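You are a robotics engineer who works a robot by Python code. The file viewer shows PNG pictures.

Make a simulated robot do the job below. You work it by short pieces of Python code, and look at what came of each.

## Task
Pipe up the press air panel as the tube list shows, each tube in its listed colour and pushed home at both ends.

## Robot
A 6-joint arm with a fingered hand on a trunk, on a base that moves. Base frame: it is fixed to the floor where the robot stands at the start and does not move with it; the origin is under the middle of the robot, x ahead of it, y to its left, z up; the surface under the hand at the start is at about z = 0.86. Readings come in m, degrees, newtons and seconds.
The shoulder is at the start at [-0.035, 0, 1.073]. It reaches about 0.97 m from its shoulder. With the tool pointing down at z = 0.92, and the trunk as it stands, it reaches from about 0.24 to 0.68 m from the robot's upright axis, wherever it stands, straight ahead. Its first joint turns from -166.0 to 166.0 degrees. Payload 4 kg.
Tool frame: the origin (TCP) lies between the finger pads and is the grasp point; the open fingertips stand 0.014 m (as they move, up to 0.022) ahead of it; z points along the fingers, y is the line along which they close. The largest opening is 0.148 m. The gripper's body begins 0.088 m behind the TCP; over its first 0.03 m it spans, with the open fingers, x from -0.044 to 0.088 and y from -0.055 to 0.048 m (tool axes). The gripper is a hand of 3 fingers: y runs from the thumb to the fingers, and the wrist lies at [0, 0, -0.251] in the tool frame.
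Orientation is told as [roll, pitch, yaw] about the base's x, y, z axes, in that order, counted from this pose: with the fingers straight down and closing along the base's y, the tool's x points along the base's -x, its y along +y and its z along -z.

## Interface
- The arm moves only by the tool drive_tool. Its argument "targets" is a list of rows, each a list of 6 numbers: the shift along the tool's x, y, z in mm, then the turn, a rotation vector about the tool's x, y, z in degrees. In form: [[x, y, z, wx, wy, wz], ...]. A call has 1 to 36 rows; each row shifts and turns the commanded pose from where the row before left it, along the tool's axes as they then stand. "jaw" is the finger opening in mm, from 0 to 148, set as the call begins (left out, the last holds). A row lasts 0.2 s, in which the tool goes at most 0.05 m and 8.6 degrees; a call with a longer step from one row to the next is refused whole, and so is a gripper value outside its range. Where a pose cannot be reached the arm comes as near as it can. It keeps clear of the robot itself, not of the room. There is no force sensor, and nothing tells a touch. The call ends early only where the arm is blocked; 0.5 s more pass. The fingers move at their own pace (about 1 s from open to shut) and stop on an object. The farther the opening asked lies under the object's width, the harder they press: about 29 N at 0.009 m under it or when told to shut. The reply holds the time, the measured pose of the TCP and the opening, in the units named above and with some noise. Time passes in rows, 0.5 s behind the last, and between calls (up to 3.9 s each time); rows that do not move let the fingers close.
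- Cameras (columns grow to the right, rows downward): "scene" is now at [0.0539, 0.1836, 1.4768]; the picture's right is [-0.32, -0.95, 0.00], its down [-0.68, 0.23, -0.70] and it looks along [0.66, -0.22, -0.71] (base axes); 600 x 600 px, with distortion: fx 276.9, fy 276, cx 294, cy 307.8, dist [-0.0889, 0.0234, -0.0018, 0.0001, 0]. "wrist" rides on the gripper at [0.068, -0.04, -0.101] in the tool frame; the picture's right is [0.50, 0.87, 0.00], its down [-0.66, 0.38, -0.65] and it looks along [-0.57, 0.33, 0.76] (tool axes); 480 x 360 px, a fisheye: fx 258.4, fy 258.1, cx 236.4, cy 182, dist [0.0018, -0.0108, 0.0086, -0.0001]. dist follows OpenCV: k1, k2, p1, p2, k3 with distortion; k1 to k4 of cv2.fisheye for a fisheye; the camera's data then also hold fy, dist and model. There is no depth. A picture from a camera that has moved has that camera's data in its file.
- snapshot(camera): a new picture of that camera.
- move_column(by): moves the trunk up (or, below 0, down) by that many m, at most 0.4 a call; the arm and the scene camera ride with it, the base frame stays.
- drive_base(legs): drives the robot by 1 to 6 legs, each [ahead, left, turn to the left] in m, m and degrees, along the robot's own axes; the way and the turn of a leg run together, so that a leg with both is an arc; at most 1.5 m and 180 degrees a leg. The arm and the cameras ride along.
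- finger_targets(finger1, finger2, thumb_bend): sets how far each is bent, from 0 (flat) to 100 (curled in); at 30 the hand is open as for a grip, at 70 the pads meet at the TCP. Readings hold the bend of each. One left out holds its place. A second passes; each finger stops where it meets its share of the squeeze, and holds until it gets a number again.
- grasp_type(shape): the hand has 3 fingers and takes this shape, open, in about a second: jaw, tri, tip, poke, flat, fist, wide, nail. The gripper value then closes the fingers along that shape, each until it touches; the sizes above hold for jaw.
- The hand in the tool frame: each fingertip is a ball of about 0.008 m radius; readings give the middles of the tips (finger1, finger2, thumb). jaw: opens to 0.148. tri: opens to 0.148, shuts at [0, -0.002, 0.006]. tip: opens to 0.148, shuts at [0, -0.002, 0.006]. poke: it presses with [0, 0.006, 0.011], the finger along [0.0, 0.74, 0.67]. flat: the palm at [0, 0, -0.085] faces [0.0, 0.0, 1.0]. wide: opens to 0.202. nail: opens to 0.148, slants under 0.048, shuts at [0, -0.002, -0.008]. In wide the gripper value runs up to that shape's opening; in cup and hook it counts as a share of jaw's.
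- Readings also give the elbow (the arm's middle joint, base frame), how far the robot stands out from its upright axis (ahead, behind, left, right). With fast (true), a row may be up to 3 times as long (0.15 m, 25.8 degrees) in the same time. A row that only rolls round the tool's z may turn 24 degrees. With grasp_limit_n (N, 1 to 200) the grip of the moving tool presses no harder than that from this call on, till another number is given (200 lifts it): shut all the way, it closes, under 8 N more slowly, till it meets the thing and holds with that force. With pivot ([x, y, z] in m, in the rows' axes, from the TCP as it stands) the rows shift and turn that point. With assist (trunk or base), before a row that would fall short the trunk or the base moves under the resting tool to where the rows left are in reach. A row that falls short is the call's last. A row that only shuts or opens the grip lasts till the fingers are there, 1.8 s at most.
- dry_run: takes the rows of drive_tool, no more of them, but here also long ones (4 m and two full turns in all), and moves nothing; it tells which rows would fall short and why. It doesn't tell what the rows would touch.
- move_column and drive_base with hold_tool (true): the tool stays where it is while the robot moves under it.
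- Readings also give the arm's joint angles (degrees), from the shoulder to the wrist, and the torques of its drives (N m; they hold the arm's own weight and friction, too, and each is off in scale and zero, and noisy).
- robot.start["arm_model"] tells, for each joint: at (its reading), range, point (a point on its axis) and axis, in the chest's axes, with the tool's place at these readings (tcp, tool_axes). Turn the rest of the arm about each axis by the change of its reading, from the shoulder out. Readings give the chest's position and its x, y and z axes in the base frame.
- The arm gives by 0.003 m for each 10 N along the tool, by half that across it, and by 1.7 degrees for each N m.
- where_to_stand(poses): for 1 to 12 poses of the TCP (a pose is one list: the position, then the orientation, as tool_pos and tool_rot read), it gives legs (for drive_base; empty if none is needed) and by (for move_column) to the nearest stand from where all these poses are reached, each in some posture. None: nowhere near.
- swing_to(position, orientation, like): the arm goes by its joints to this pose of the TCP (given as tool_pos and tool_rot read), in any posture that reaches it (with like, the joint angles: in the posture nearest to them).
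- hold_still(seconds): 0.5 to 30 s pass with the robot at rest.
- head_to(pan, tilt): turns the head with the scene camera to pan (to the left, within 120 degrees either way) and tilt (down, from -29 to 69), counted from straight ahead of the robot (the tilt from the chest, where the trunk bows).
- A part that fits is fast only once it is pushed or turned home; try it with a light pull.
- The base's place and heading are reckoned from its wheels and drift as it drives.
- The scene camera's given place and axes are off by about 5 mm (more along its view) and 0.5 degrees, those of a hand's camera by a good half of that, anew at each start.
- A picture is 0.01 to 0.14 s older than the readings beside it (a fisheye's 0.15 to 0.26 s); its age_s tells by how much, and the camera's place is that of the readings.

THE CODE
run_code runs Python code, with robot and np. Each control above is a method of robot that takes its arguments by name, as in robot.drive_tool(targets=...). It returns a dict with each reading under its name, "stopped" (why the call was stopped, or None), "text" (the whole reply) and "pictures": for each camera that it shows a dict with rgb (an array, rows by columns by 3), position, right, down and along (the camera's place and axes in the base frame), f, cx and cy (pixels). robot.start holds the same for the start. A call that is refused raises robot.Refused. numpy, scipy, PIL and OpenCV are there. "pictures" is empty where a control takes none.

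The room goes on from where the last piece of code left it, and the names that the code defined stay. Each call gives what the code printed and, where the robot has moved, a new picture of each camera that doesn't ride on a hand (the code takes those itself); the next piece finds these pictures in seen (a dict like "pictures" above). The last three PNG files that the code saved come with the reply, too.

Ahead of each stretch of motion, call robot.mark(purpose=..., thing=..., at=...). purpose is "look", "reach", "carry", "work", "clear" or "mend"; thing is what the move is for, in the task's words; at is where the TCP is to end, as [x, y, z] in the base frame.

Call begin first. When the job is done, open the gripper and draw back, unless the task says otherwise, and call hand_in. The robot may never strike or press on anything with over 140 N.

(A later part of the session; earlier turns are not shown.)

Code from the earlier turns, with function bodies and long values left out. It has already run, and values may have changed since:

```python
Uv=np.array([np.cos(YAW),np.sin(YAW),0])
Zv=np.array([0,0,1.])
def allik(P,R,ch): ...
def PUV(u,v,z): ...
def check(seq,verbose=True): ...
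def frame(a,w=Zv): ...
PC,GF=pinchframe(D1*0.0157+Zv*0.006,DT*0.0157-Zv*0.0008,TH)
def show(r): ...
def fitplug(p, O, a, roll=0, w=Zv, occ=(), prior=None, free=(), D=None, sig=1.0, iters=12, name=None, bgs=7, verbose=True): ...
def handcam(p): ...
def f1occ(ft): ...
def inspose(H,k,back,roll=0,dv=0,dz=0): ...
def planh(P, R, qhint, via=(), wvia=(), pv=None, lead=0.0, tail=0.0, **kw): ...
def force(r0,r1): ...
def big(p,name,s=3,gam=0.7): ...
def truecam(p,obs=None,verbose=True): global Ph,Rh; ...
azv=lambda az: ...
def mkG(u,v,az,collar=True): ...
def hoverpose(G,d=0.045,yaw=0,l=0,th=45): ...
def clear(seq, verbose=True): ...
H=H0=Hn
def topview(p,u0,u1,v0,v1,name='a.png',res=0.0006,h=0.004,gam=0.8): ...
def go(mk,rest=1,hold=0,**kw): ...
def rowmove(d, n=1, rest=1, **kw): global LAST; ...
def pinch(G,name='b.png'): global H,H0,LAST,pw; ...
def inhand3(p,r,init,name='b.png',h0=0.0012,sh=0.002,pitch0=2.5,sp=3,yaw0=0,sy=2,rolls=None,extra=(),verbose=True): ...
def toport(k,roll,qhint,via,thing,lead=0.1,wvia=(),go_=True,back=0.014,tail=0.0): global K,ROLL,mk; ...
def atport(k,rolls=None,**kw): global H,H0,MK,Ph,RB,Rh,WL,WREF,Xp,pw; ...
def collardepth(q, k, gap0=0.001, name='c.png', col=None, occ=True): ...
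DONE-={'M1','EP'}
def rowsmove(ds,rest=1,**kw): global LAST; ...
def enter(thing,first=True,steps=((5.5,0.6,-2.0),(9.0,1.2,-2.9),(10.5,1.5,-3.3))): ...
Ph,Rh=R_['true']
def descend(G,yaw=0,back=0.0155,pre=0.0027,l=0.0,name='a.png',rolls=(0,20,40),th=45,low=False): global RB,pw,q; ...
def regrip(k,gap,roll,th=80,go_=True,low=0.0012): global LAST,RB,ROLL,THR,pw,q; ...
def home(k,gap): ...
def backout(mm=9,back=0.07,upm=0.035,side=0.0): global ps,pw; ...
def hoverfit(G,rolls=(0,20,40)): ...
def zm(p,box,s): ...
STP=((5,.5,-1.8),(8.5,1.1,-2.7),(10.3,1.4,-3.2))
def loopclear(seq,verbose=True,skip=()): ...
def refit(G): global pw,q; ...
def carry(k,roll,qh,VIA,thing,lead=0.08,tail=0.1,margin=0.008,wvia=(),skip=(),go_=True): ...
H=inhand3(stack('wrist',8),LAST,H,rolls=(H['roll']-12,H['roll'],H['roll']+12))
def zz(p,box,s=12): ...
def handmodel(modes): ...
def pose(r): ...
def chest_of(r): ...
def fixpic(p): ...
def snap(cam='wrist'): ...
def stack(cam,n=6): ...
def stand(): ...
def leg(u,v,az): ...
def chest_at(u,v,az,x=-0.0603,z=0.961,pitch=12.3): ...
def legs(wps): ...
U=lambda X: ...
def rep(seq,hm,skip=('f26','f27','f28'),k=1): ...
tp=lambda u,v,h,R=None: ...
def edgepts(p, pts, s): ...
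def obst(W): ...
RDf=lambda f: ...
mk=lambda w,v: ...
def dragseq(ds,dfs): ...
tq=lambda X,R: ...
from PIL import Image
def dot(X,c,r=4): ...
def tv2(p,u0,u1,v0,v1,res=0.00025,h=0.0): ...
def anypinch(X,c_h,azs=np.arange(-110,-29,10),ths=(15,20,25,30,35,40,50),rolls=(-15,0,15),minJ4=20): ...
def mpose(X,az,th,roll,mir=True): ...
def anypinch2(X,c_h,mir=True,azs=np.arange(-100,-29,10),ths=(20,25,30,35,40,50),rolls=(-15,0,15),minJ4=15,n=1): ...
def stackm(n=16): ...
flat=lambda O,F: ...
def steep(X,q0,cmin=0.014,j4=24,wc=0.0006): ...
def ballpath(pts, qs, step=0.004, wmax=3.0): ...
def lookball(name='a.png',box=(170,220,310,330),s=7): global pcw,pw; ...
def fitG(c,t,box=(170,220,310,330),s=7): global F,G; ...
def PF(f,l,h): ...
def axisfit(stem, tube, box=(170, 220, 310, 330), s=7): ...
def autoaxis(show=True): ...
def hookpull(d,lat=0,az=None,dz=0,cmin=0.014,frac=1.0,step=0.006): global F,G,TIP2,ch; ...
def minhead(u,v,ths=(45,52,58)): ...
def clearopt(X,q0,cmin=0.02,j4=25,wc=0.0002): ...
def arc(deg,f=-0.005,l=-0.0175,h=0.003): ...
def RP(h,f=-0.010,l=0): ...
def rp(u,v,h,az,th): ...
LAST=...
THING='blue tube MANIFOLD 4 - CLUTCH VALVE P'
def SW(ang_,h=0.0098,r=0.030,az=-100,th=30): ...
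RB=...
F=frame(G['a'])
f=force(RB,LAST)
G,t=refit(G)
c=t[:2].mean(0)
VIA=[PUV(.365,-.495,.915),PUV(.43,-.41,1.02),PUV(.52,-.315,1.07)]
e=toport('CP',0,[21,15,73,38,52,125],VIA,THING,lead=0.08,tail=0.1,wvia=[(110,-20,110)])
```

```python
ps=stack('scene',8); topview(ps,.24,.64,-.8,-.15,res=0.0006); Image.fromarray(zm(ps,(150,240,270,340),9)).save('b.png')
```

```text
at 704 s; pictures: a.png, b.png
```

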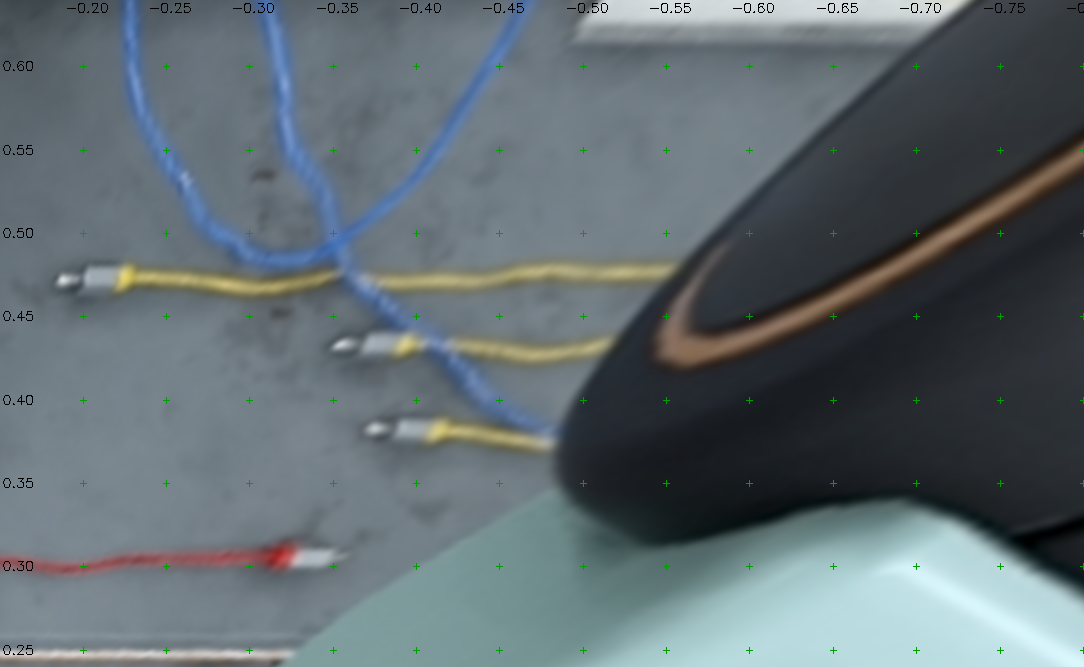

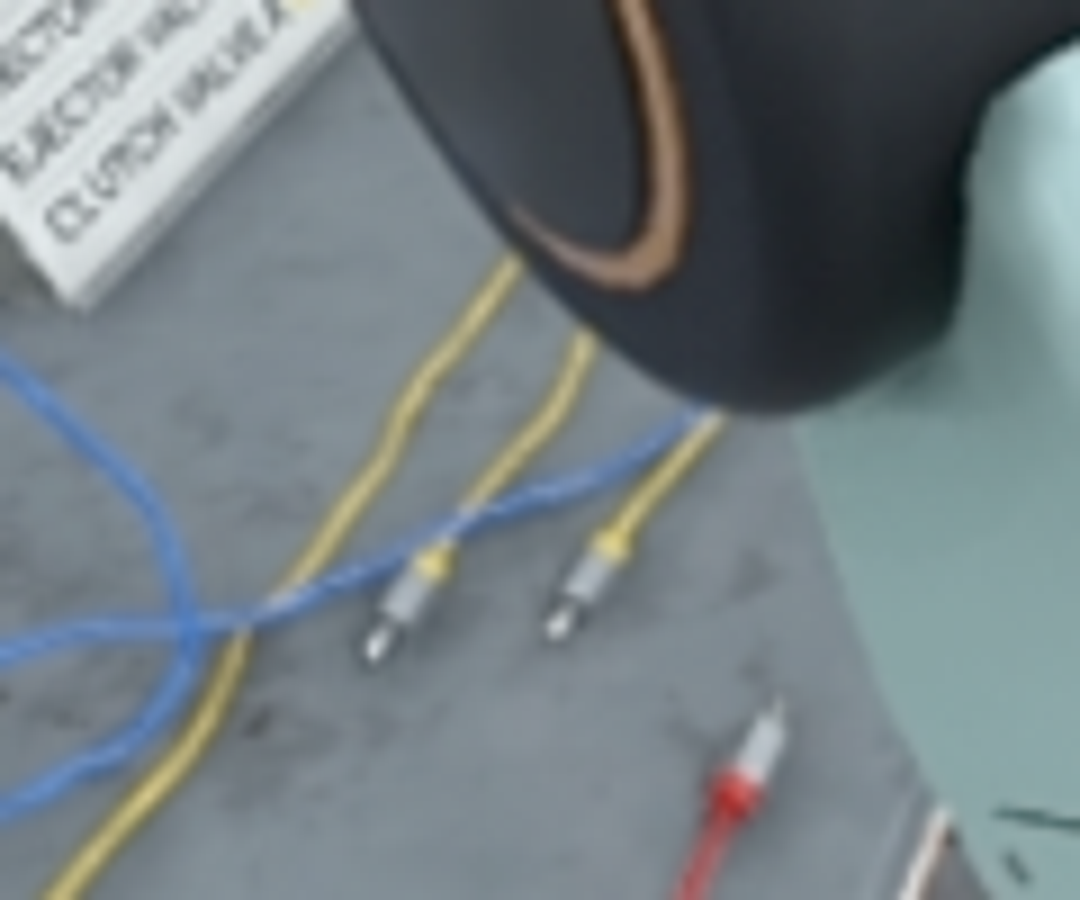

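```python
G=mkG(.36,-.51,-135); P,R=hoverpose(G,0.075); ch=chest_of(LAST); print(allik(P,R,ch))
qh=[20,35,62,138,-82,108]; VIA=[PUV(.52,-.32,1.07),PUV(.44,-.42,1.0)]
mk=lambda w,v: planh(P,R,np.array(qh,float),via=VIA,lead=0.1,wvia=[(100,-15,112)],w=w,v=v)
sq=mk(7.5,0.04); ok=check(sq); clear(sq); print(loopclear(sq))
if ok:
    robot.mark(purpose='mend',thing=THING,at=hoverpose(G,0)[0].round(3).tolist())
    go(mk,rest=0,jaw=34); LAST=robot.finger_targets(finger1=63,finger2=63,thumb_bend=100); RB=LAST
    pw=stack('wrist',8); big(pw,'w.png',2); q=truecam(pw); Image.fromarray(tv2(q,.28,.46,-.62,-.40,res=0.00025,h=0.007)).save('a.png')
```

```text
[array([ 19.,  40.,  52., -40.,  86., -74.]), array([ 19.,  40.,  52., 140., -86., 106.])]
rows 22 ok True ikerr 0.0 qend [ 19.  41.  52. 140. -86. 106.] min [ 14.  -1.  52.  37. -86. 106.] max [ 26.  41. 110. 140.  52. 126.] step [2. 5. 8. 8. 8. 3.] zmin 0.9163 umax 0.5775
panel clearance mm 44.0 (0, 'f21')
0.09804003833484203
t 708.9 err mm [-1.1 -0.7 -1.4] deg 0.23 q [18.9, 40.0, 0.0, 53.3, 139.7, -85.4, 106.6]
rings [] true-read uvz mm [-1.5  0.9  0.5] deg 0.29
at 710 s; pictures: scene, w.png, a.png
```

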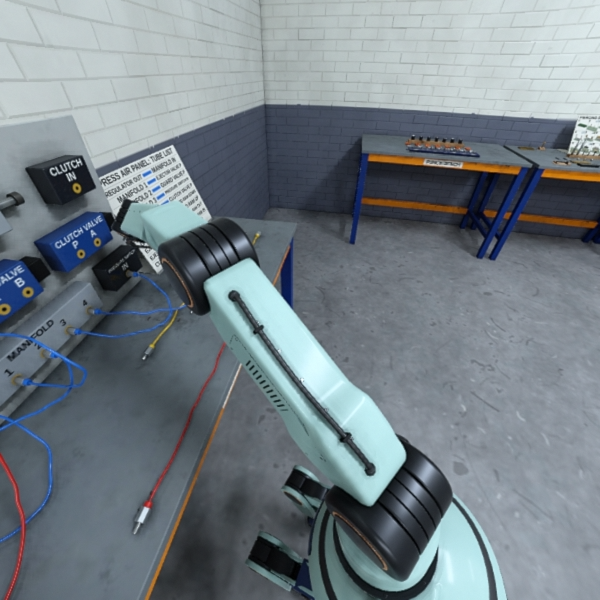

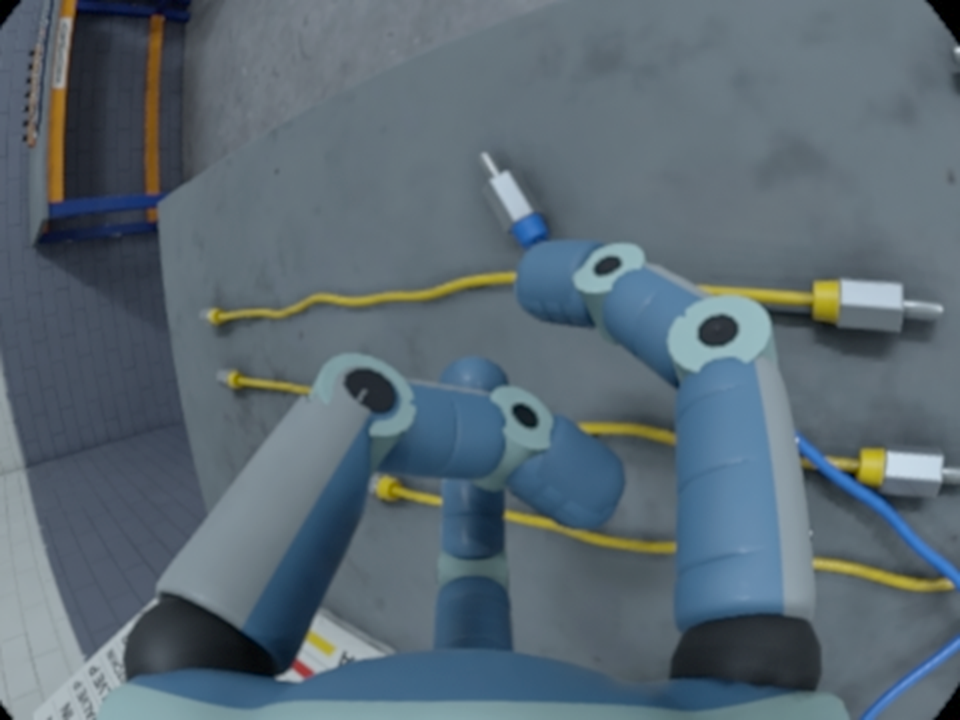

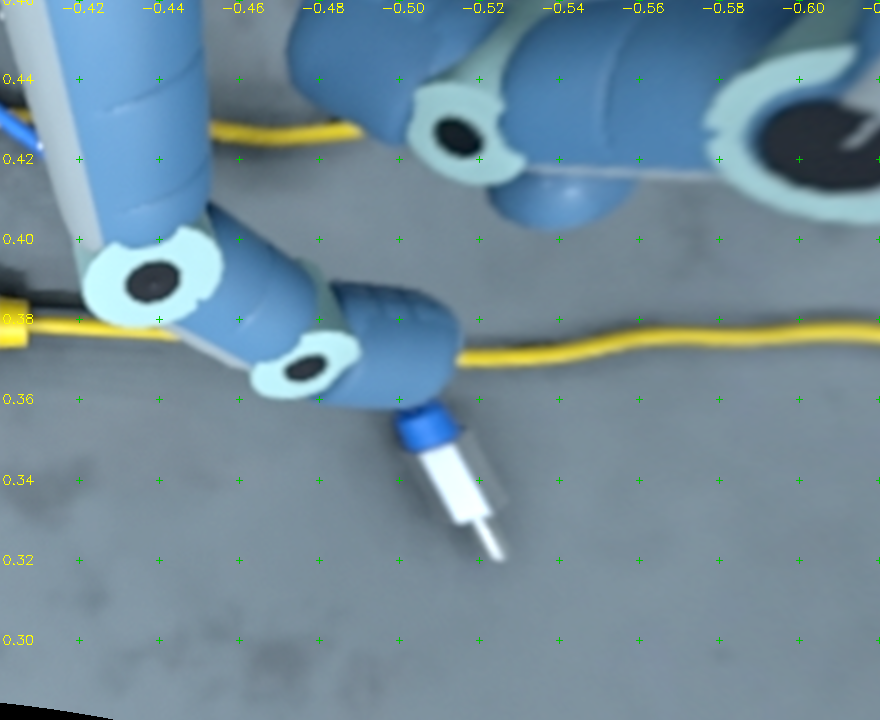

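```python
G=hoverfit(mkG(.357,-.505,-150))
```

```text
O uvz [ 0.3334 -0.5181  0.8682] az -151.1 init az -150.0 roll 37 rms 3.4
tips in plug frame (fwd,left,up) [[-57.4, -24.1, 55.8], [-67.5, 10.0, 54.4]] hand yaw vs plug 16.0
at 710 s; pictures: a.png
```

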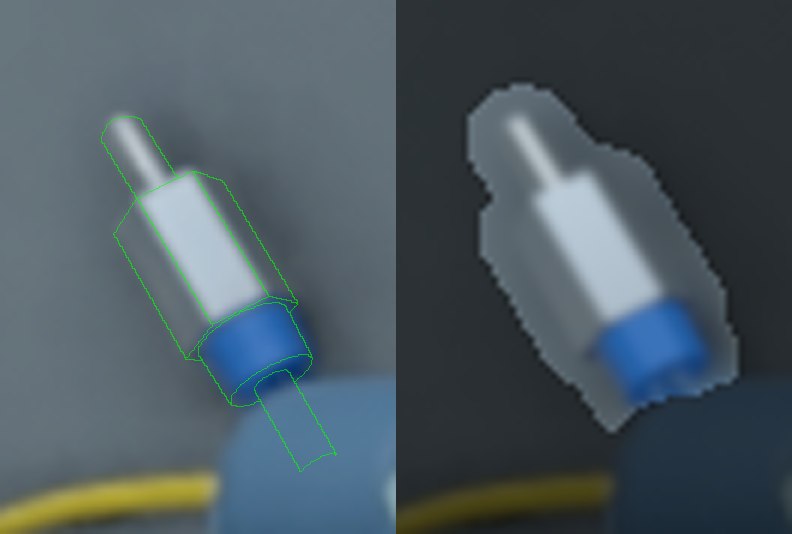

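```python
def pinch2(G,pitch0=2.5,name='b.png'):
    global LAST,pw,H,H0
    Hpre=dict(O=Rh.T@(G['O']-Ph),a=Rh.T@G['a'],roll=G['roll'])
    LAST=robot.finger_targets(finger1=75,finger2=75); show(LAST); ft=np.array(LAST['fingertips'])
    if (ft[0,1]+ft[1,1])/2>0.0038:
        LAST=robot.finger_targets(finger1=75,finger2=75); show(LAST); ft=np.array(LAST['fingertips'])
    pw=stack('wrist',8); mid=(ft[0]+ft[1])/2; a=Hpre['a']
    ini=dict(O=mid+a*0.0125-GF[:,2]*0.001,a=a,roll=0); print('pitch before',np.degrees(np.arcsin(a@GF[:,2])).round(1),'F',force(RB,LAST))
    H=H0=inhand3(pw,LAST,ini,name=name,rolls=(0,15,30,45),pitch0=pitch0)
print(allik(*hoverpose(G,0,th=38),chest_of(LAST)))
G,t,f=descend(G,pre=0.0048,rolls=(G['roll'],),back=0.0145,th=38); c=t[:2].mean(0); print(c,f)
```

```text
[array([ 26.,  48.,  45., -31.,  90., -68.]), array([ 26.,  48.,  45., 149., -90., 112.])]
t 712.7 err mm [-1.  -0.4  5.6] deg 0.5 q [25.9, 48.0, 0.0, 44.8, 149.3, -89.6, 112.5]
bench force [  0.1   0.9 -10.1]
rings [] true-read uvz mm [0.3 0.6 0.3] deg 0.21
O uvz [ 0.3339 -0.5181  0.8678] az -151.5 init az -151.1 roll 21 rms 4.4
tips in plug frame (fwd,left,up) [[-14.4, -17.4, 2.5], [-14.9, 18.1, 1.8]] hand yaw vs plug 0.2
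[-14.6579   0.3219   2.1233] [  0.1   0.9 -10.1]
at 713 s; pictures: scene, a.png
```

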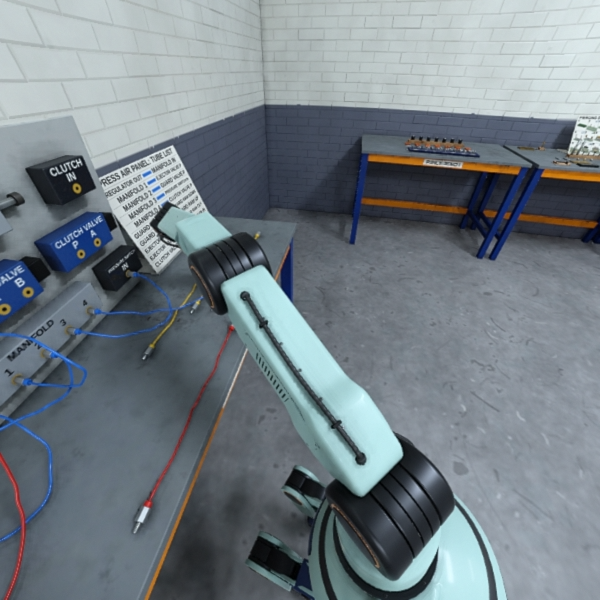

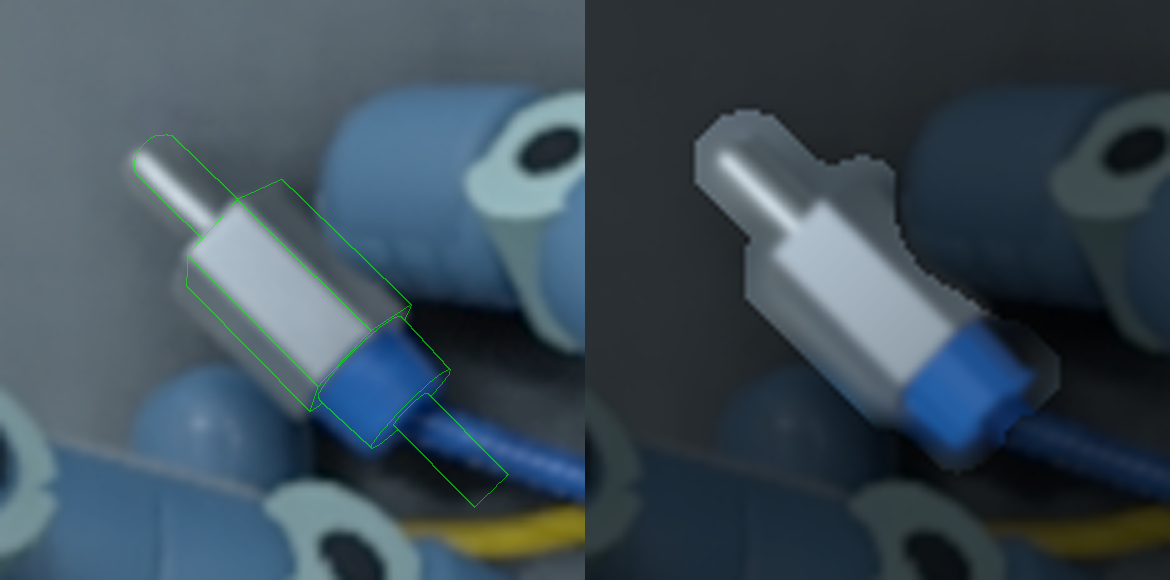

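```python
pinch2(G,pitch0=-4)
```

```text
713.5 fingers [66.0, 66.0, 100.0] [[0.0146, 0.0057, 0.0058], [-0.0135, 0.0054, 0.0061], [-0.0003, 0.0285, -0.0388]] 0.0369
714.6 fingers [68.0, 68.0, 100.0] [[0.0129, 0.0022, 0.0049], [-0.0137, 0.0022, 0.0047], [-0.0003, 0.0278, -0.0387]] 0.0378
pitch before 6.8 F [-0.4  0.1  1.1]
pinch in plug frame mm [-14.1   0.3   3.4] yaw,pitch [0.8 8. ] roll 22 tip(G) [31.7  0.5  5.4] rms 4.55
at 715 s; pictures: scene, b.png
```

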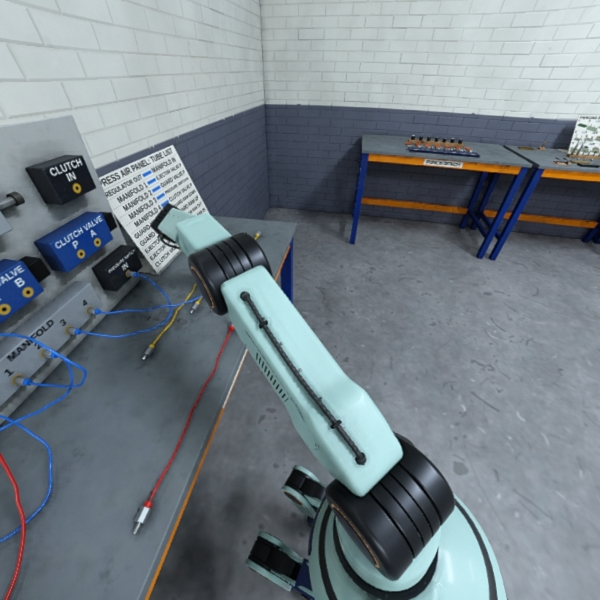

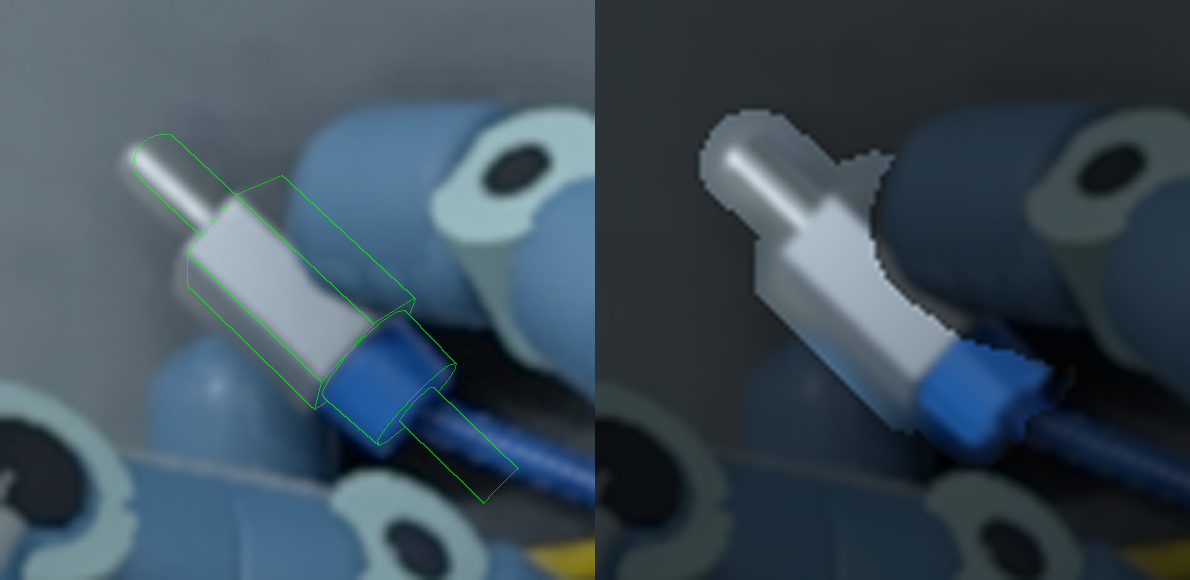

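```python
q=truecam(pw); ft=np.array(LAST['fingertips']); mid=(ft[0]+ft[1])/2; hq=handcam(pw); n=ft[1]-ft[0]; n/=np.linalg.norm(n)
def prior(O,F_):
    n_=n-F_[:,0]*(n@F_[:,0]); n_/=np.linalg.norm(n_); d=mid-O
    return 3*np.array([d@n_/0.0004,(np.degrees(F_[:,0]@GF[:,2])-7)/3,np.degrees(F_[:,0]@GF[:,1])/2])
fs=[]
for ro in (0,12,24,36,48):
    for dz in (0,0.002):
        f=fitplug(hq,H['O']+GF[:,2]*dz,H['a'],ro,w=GF[:,2],occ=f1occ(ft),prior=prior,verbose=False,bgs=10,iters=8); fs.append(f)
        print(ro,dz,(f['F'].T@(mid-f['O'])*1000).round(1),round(f['roll']),round(f['rms'],2),'world z',round((Ph+Rh@(f['O']-f['a']*0.01))[2],4))
f=min(fs,key=lambda f:f['rms']); f=fitplug(hq,f['O'],f['a'],f['roll'],w=GF[:,2],occ=f1occ(ft),prior=prior,bgs=10,name='a.png')
Image.fromarray(zz(pw,(190,110,290,210),9)).save('b.png')
```

```text
rings [] true-read uvz mm [-2.1  1.4  0.9] deg 0.09
0 0 [-14.6   0.1   4.8] 18 4.39 world z 0.8671
0 0.002 [-14.4   0.3   4.1] -41 4.27 world z 0.8675
12 0 [-14.2   0.4   3.5] 21 4.36 world z 0.8682
12 0.002 [-13.9   0.1   2.3] 29 4.77 world z 0.8693
24 0 [-14.2   0.3   3.6] 21 4.35 world z 0.868
24 0.002 [-13.9   0.2   2.2] 29 4.6 world z 0.8694
36 0 [-14.3   0.3   3.9] 20 4.26 world z 0.8678
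36 0.002 [-13.9   0.3   2.3] 29 4.63 world z 0.8694
48 0 [-14.6  -0.    5. ] 17 4.37 world z 0.8669
48 0.002 [-13.9   0.2   2.5] 28 4.62 world z 0.8691
fit it 0 x [0. 0. 0. 0. 0. 0.] sd [0.05 0.07 0.12 0.15 0.19 0.33] rms 4.33
at 715 s; pictures: a.png, b.png
```

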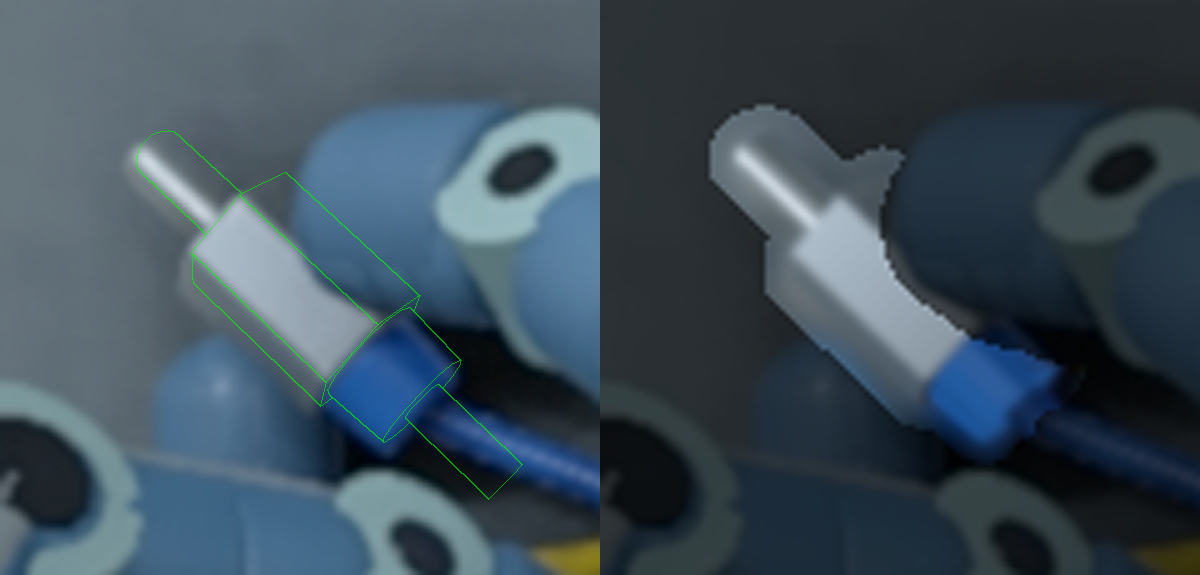

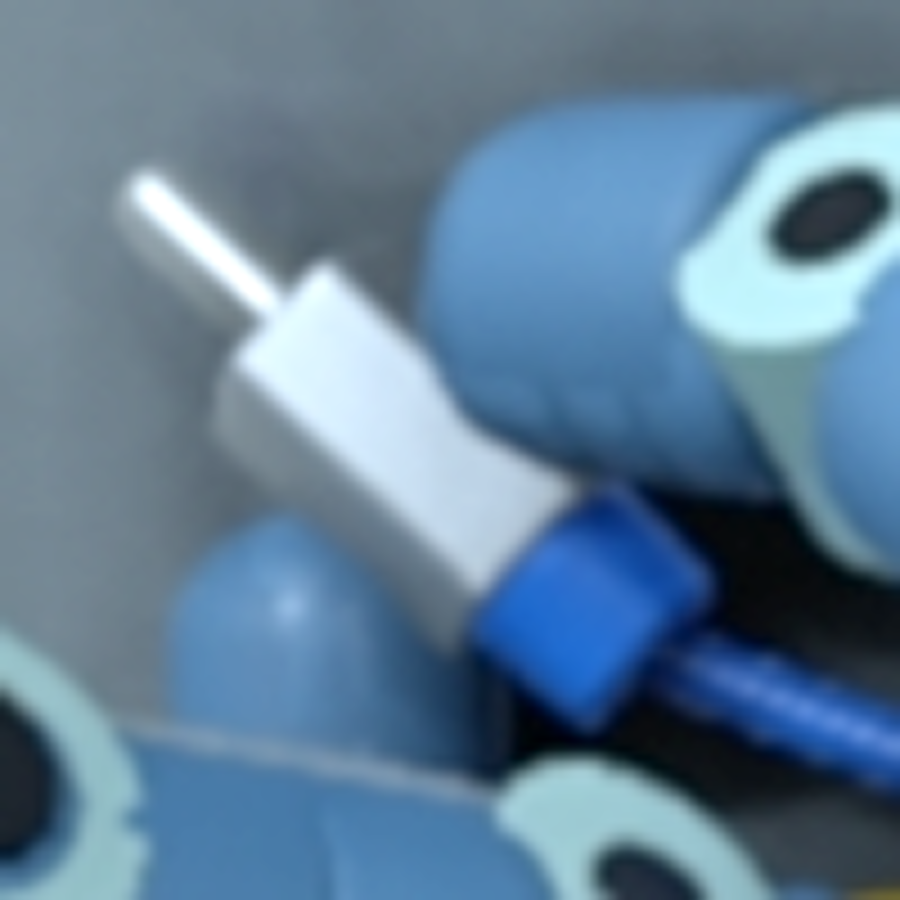

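```python
def liftcheck(d,thing,at):
    global pw
    robot.mark(purpose='carry',thing=thing,at=np.array(at).round(3).tolist())
    rowsmove([d*0.15+Zv*0.002,d*0.35,d*0.5-Zv*0.002],rest=0); ft=np.array(LAST['fingertips']); D_=np.linalg.norm(ft[0]-ft[1]); print('tips',ft[:2].tolist(),'dist',round(D_*1000,1)); return D_>0.024
ok=liftcheck(Zv*0.03+azv(48)*0.022,THING,inspose(H,'CP',0.014)[0])
pw=stack('wrist',6); Image.fromarray(zz(pw,(190,110,290,210),9)).save('a.png')
if ok: H=H0=inhand3(pw,LAST,H,rolls=(18,30,42),pitch0=8)
```

```text
tips [[0.0129, 0.0022, 0.0049], [-0.0137, 0.0022, 0.0047]] dist 26.6
pinch in plug frame mm [-14.4   0.1   4.3] yaw,pitch [0.1 9.6] roll 20 tip(G) [32.   0.4  5.5] rms 5.29
at 716 s; pictures: scene, a.png, b.png
```

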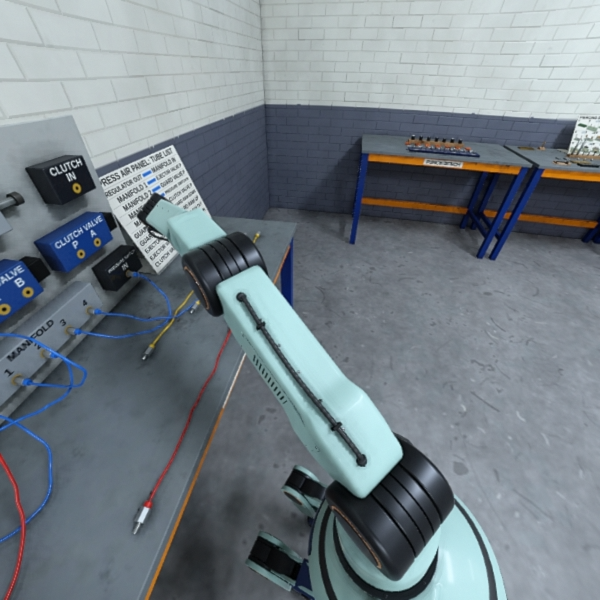

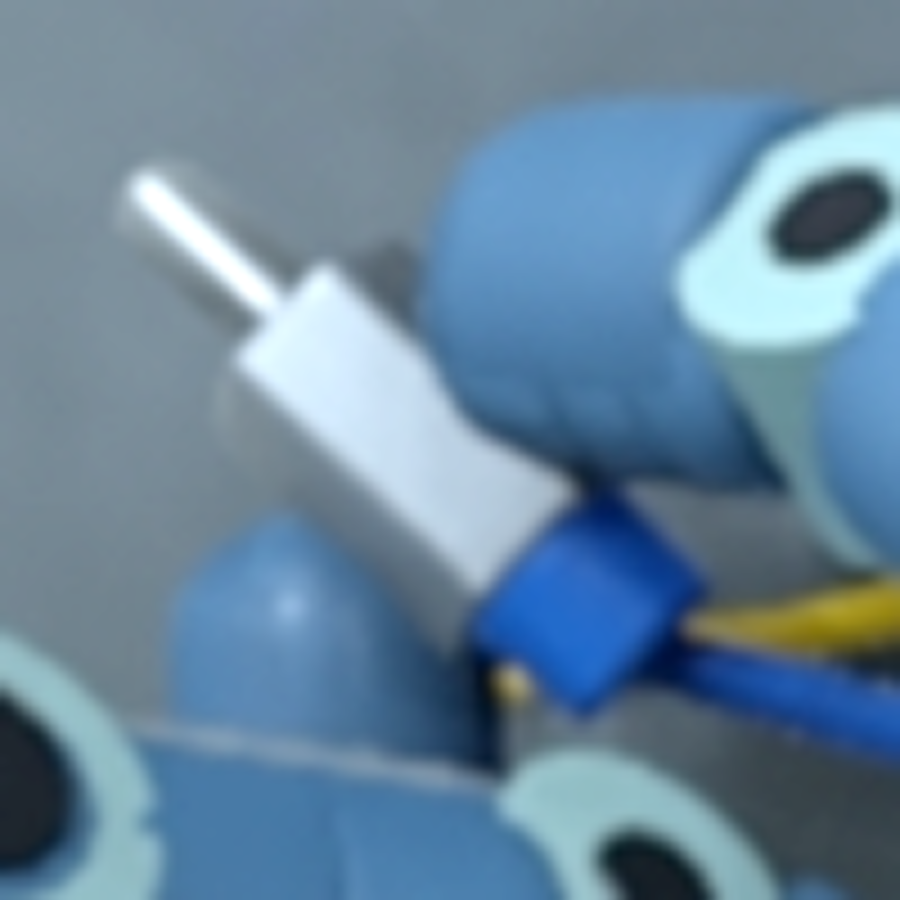

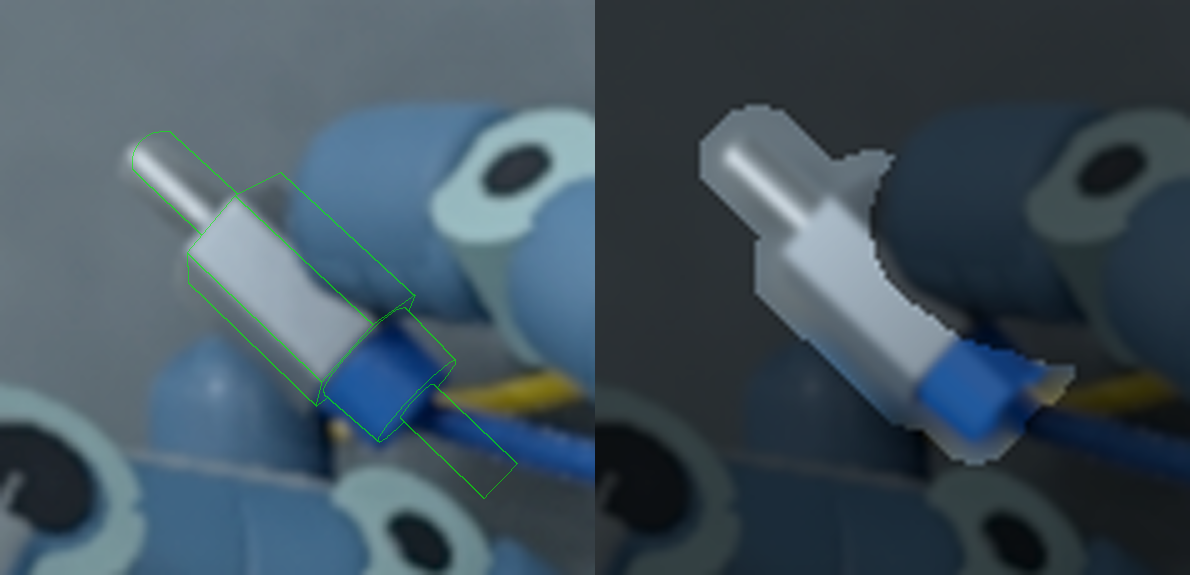

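```python
VIA=[PUV(.43,-.41,1.01),PUV(.52,-.315,1.07)]
K='CP'; ROLL=0; P,R=inspose(H,K,0.014,0)
mk=lambda w,v: planh(P,R,np.array([21,15,73,38,52,125.]),via=VIA,lead=0.0,wvia=[(110,-20,110)],tail=0.1,w=w,v=v*0.85)
sq=mk(7.5,0.04); ok=check(sq); c=clear(sq); loopclear(sq)
if ok and c>0.01:
    go(mk,rest=2); e=atport(K,rolls=(10,20,30,40),pitch0=8,sp=2.5)
```

```text
rows 25 ok True ikerr 0.0 qend [ 19.  17.  67.  28.  57. 136.] min [ 16.  -2.  42.  28. -94. 110.] max [ 27.  47. 111. 149.  57. 136.] step [2. 6. 9. 9. 7. 4.] zmin 0.8913 umax 0.5869
panel clearance mm 34.2 (24, 'f21')
t 721.6 err mm [ 1.1 -0.1 -0.1] deg 0.46 q [19.0, 17.0, 0.0, 67.3, 28.2, 57.0, 135.5]
721.6 fingers [68.0, 68.0, 100.0] [[0.0129, 0.0022, 0.0049], [-0.0137, 0.0022, 0.0047], [-0.0003, 0.0278, -0.0387]] 0.0376
pinch in plug frame mm [-14.1   0.2   2.7] yaw,pitch [1.6 8.9] roll 31 tip(G) [31.5  1.   6.7] rms 4.6
  CP [ 1.  -1.5] q 0.037 r 9.81 True
rings ['CP', 'CA'] cam shift uvz mm [ 0.9  0.  -0.1] res px [ 0.01 -0.04 -0.02  0.02]
tip-port uvz mm [-14.3  -1.4   0.6] yaw,pitch [ 1.7 -0.6]
patches ['CP', 'CA', 'EO', 'EI', 'CPl', 'CAl', 't2', 't3', 't4', 't5', 't6']
at 722 s; pictures: scene, b.png, w.png
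```

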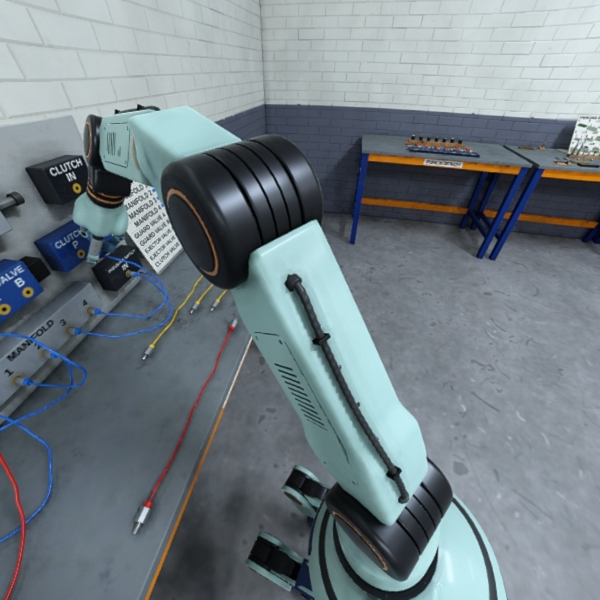

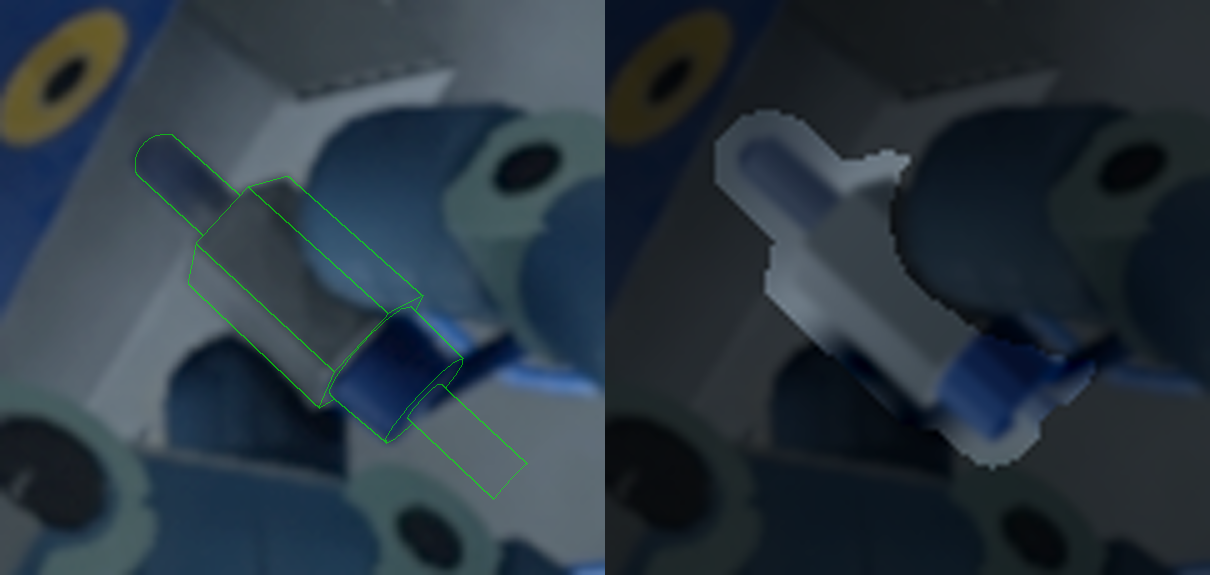

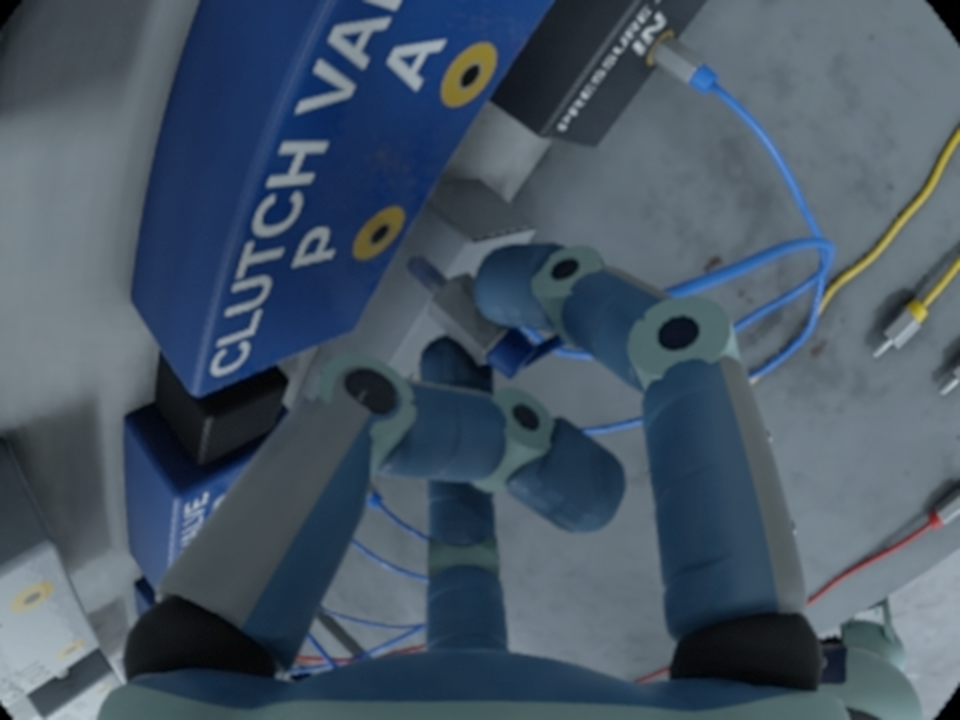

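```python
dep=enter(THING,steps=STP); print(dep)
```

```text
t 722.9 err mm [-1.9  0.2 -0.5] deg 0.41 q [17.3, 18.7, 0.0, 64.6, 26.0, 56.2, 139.7]
mouth hand [ 2.1  0.1 -0.1] collar shift fwd,side [ 0.3 -0. ] cc 0.986 depth 2.4 F [-0.6 -0.2  1. ]
t 724.3 err mm [ 0.7 -1.9  0.3] deg 0.32 q [17.2, 19.1, 0.0, 63.8, 25.8, 56.5, 140.1]
5 hand [ 4.1 -0.3  0.9] collar shift fwd,side [-0.5 -0.1] cc 0.993 depth 3.6 F [ 1.7 -0.1  0.9]
t 725.1 err mm [-1.   0.6 -0. ] deg 0.17 q [16.9, 19.7, 0.0, 62.7, 25.4, 56.8, 140.7]
8.5 hand [ 8.1 -0.1  0.5] collar shift fwd,side [-1. -0.] cc 0.973 depth 7.1 F [2.2 0.2 0.6]
7.076522506915325
at 725 s; pictures: scene, a.png
```

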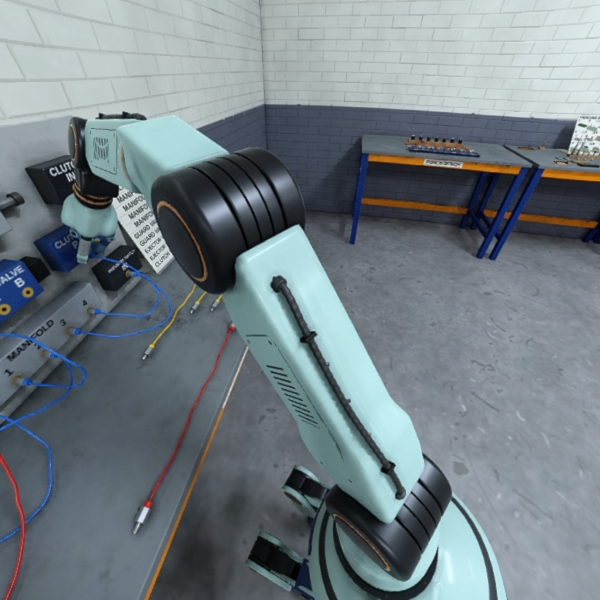

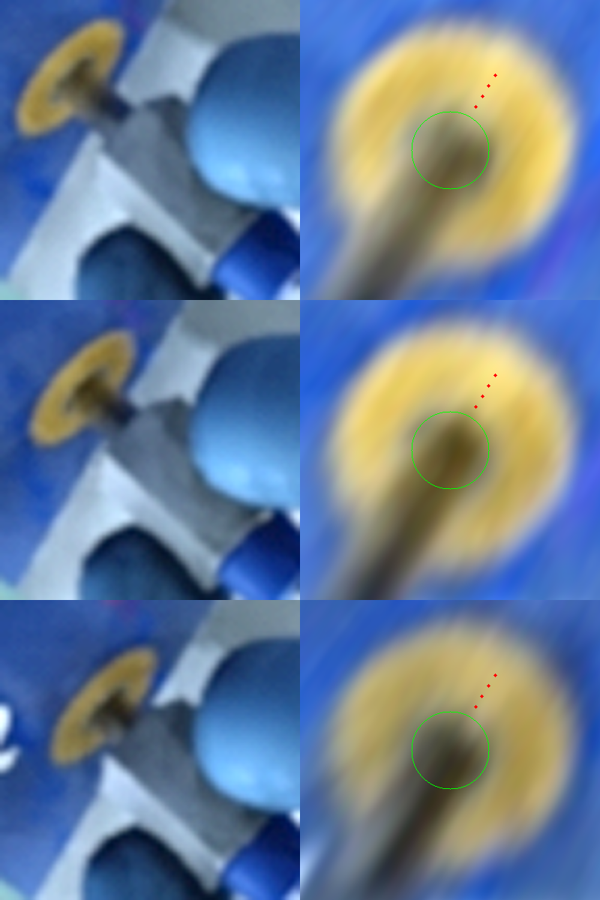

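```python
regrip(K,0.007,-8,th=80); pw=stack('wrist',3); big(pw,'w.png',2)
```

```text
t 729.1 err mm [-1.6  0.2  1.2] deg 0.31 q [24.3, 11.4, 0.0, 106.4, 121.4, 48.3, 37.6]
rings ['EB', 'CA', 'EO', 'EI'] true-read uvz mm [ 0.5 -2.8 -1.7] deg 0.16
P3 [-38.4  -0.8  -1.1]
at 729 s; pictures: scene, c.png, w.png
```

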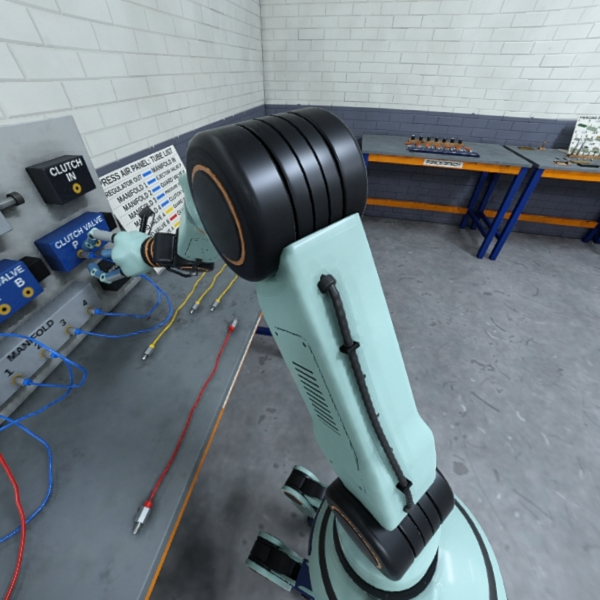

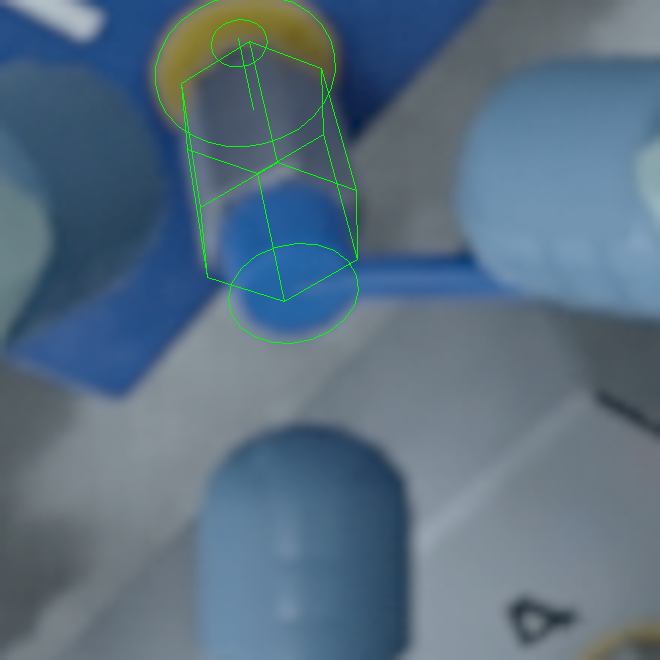

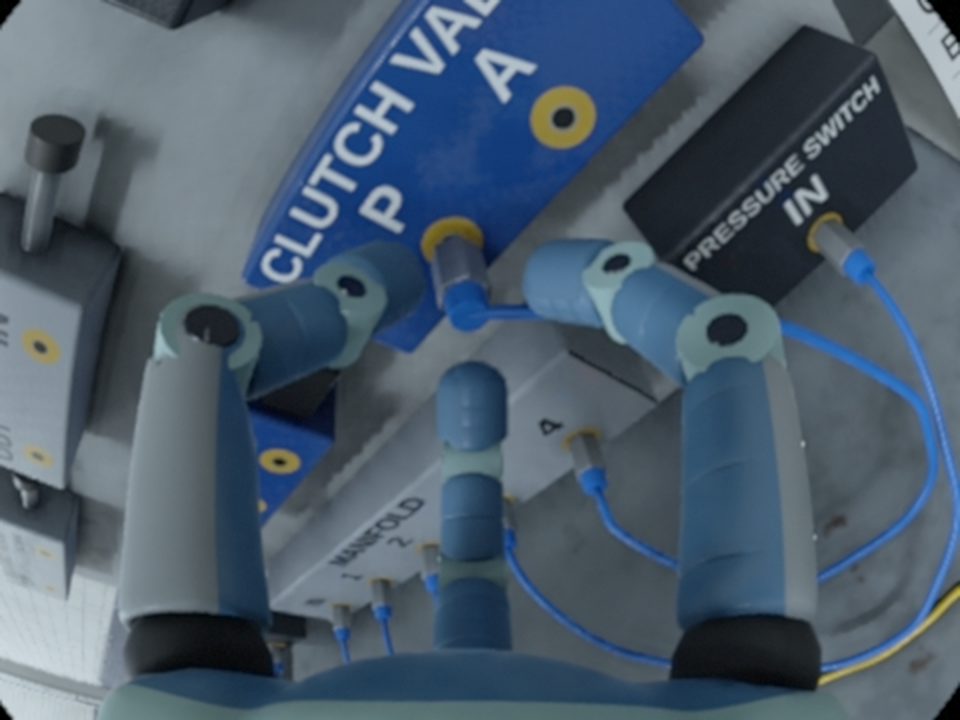

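```python
f=home(K,0.0068); print(f); g=collardepth(q,K,name='a.png')
```

```text
trim [ 1.8  0.6 -0. ]
730.5 jaw [68.0, 68.0, 68.0] [[0.0089, 0.0052, 0.0072], [-0.0105, 0.0045, 0.0068], [-0.0003, -0.0113, 0.0067]] 0.0042
F [ 1.9 -0.1  0.3] P3 [-38.7  -0.5  -0.8] tips u [-38.4 -38.7 -36.1]
733.0 jaw [71.0, 71.0, 69.0] [[0.0062, 0.0035, 0.0055], [-0.0048, 0.005, 0.0056], [-0.0004, -0.005, 0.0043]] 0.0033
F [28.8 -2.6  2.2] P3 [-33.5  -0.2   0.4] tips u [-34.6 -34.7 -34.2]
[28.8 -2.6  2.2]
CP gap mm 0.1 off [-0.1 -0. ] rms 5.0
at 733 s; pictures: scene, b.png, c.png, a.png
```

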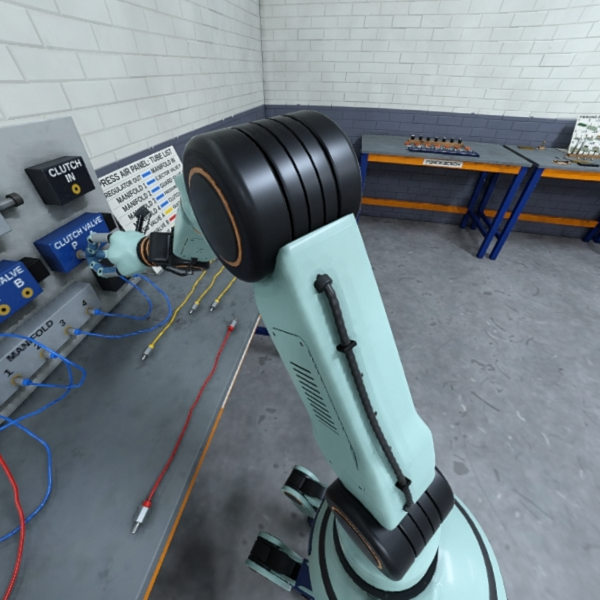

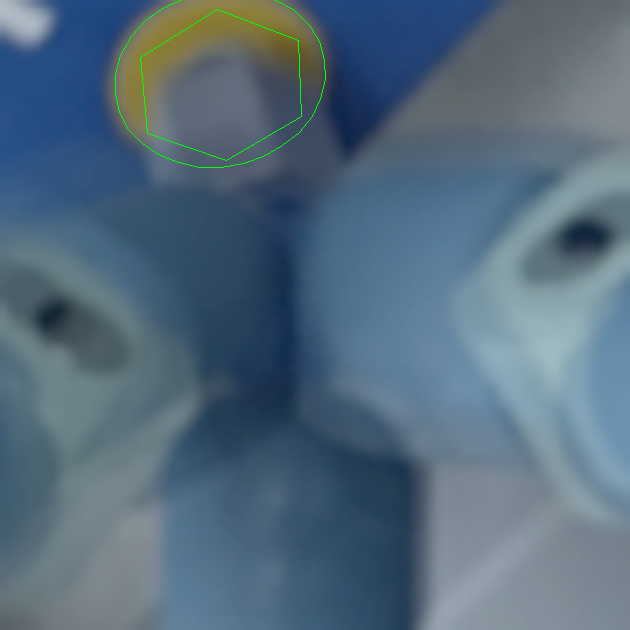

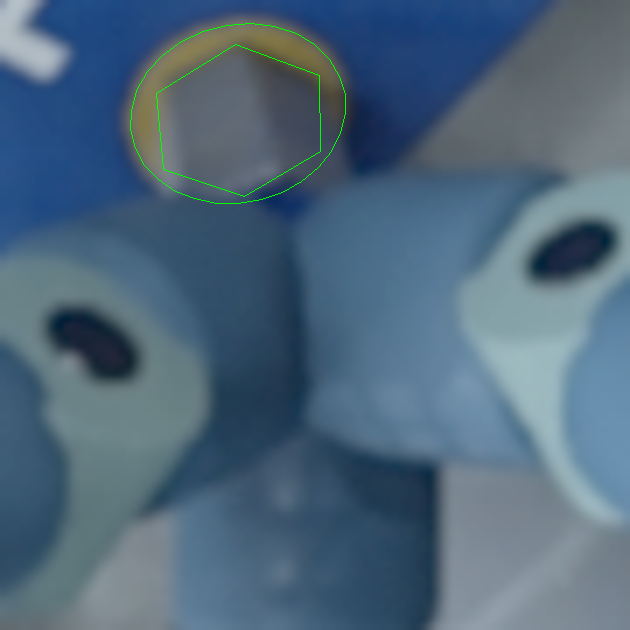

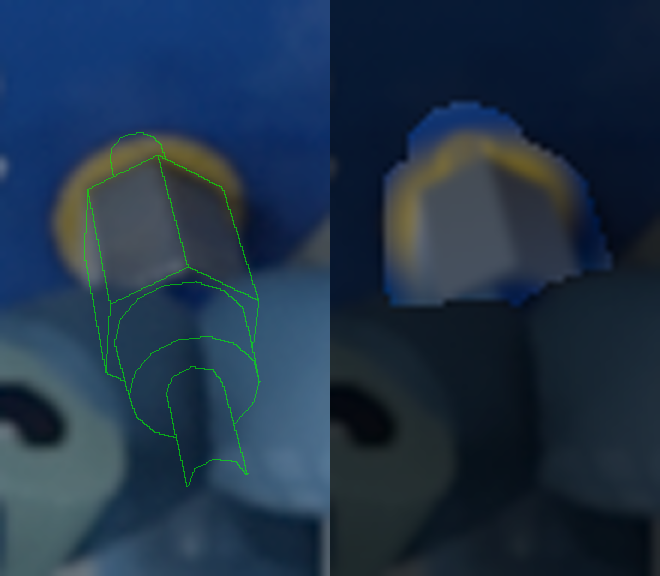

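```python
DONE.add('CP')
robot.mark(purpose='clear',thing=THING,at=(pose(LAST)[0]-Uv*0.085+Zv*0.03).round(3).tolist())
backout(10,back=.075,upm=.03)
ps=stack('scene',8); topview(ps,.24,.64,-.8,-.05,res=0.0007); Image.fromarray(zm(ps,(60,220,260,380),5)).save('b.png')
```

```text
unloaded F [ 3.3 -0.4  1.2]
t 735.7 err mm [1.4 0.5 1.4] deg 0.1 q [31.0, 2.3, 0.0, 114.9, 115.5, 53.2, 42.1]
at 736 s; pictures: scene, w.png, a.png, b.png
```

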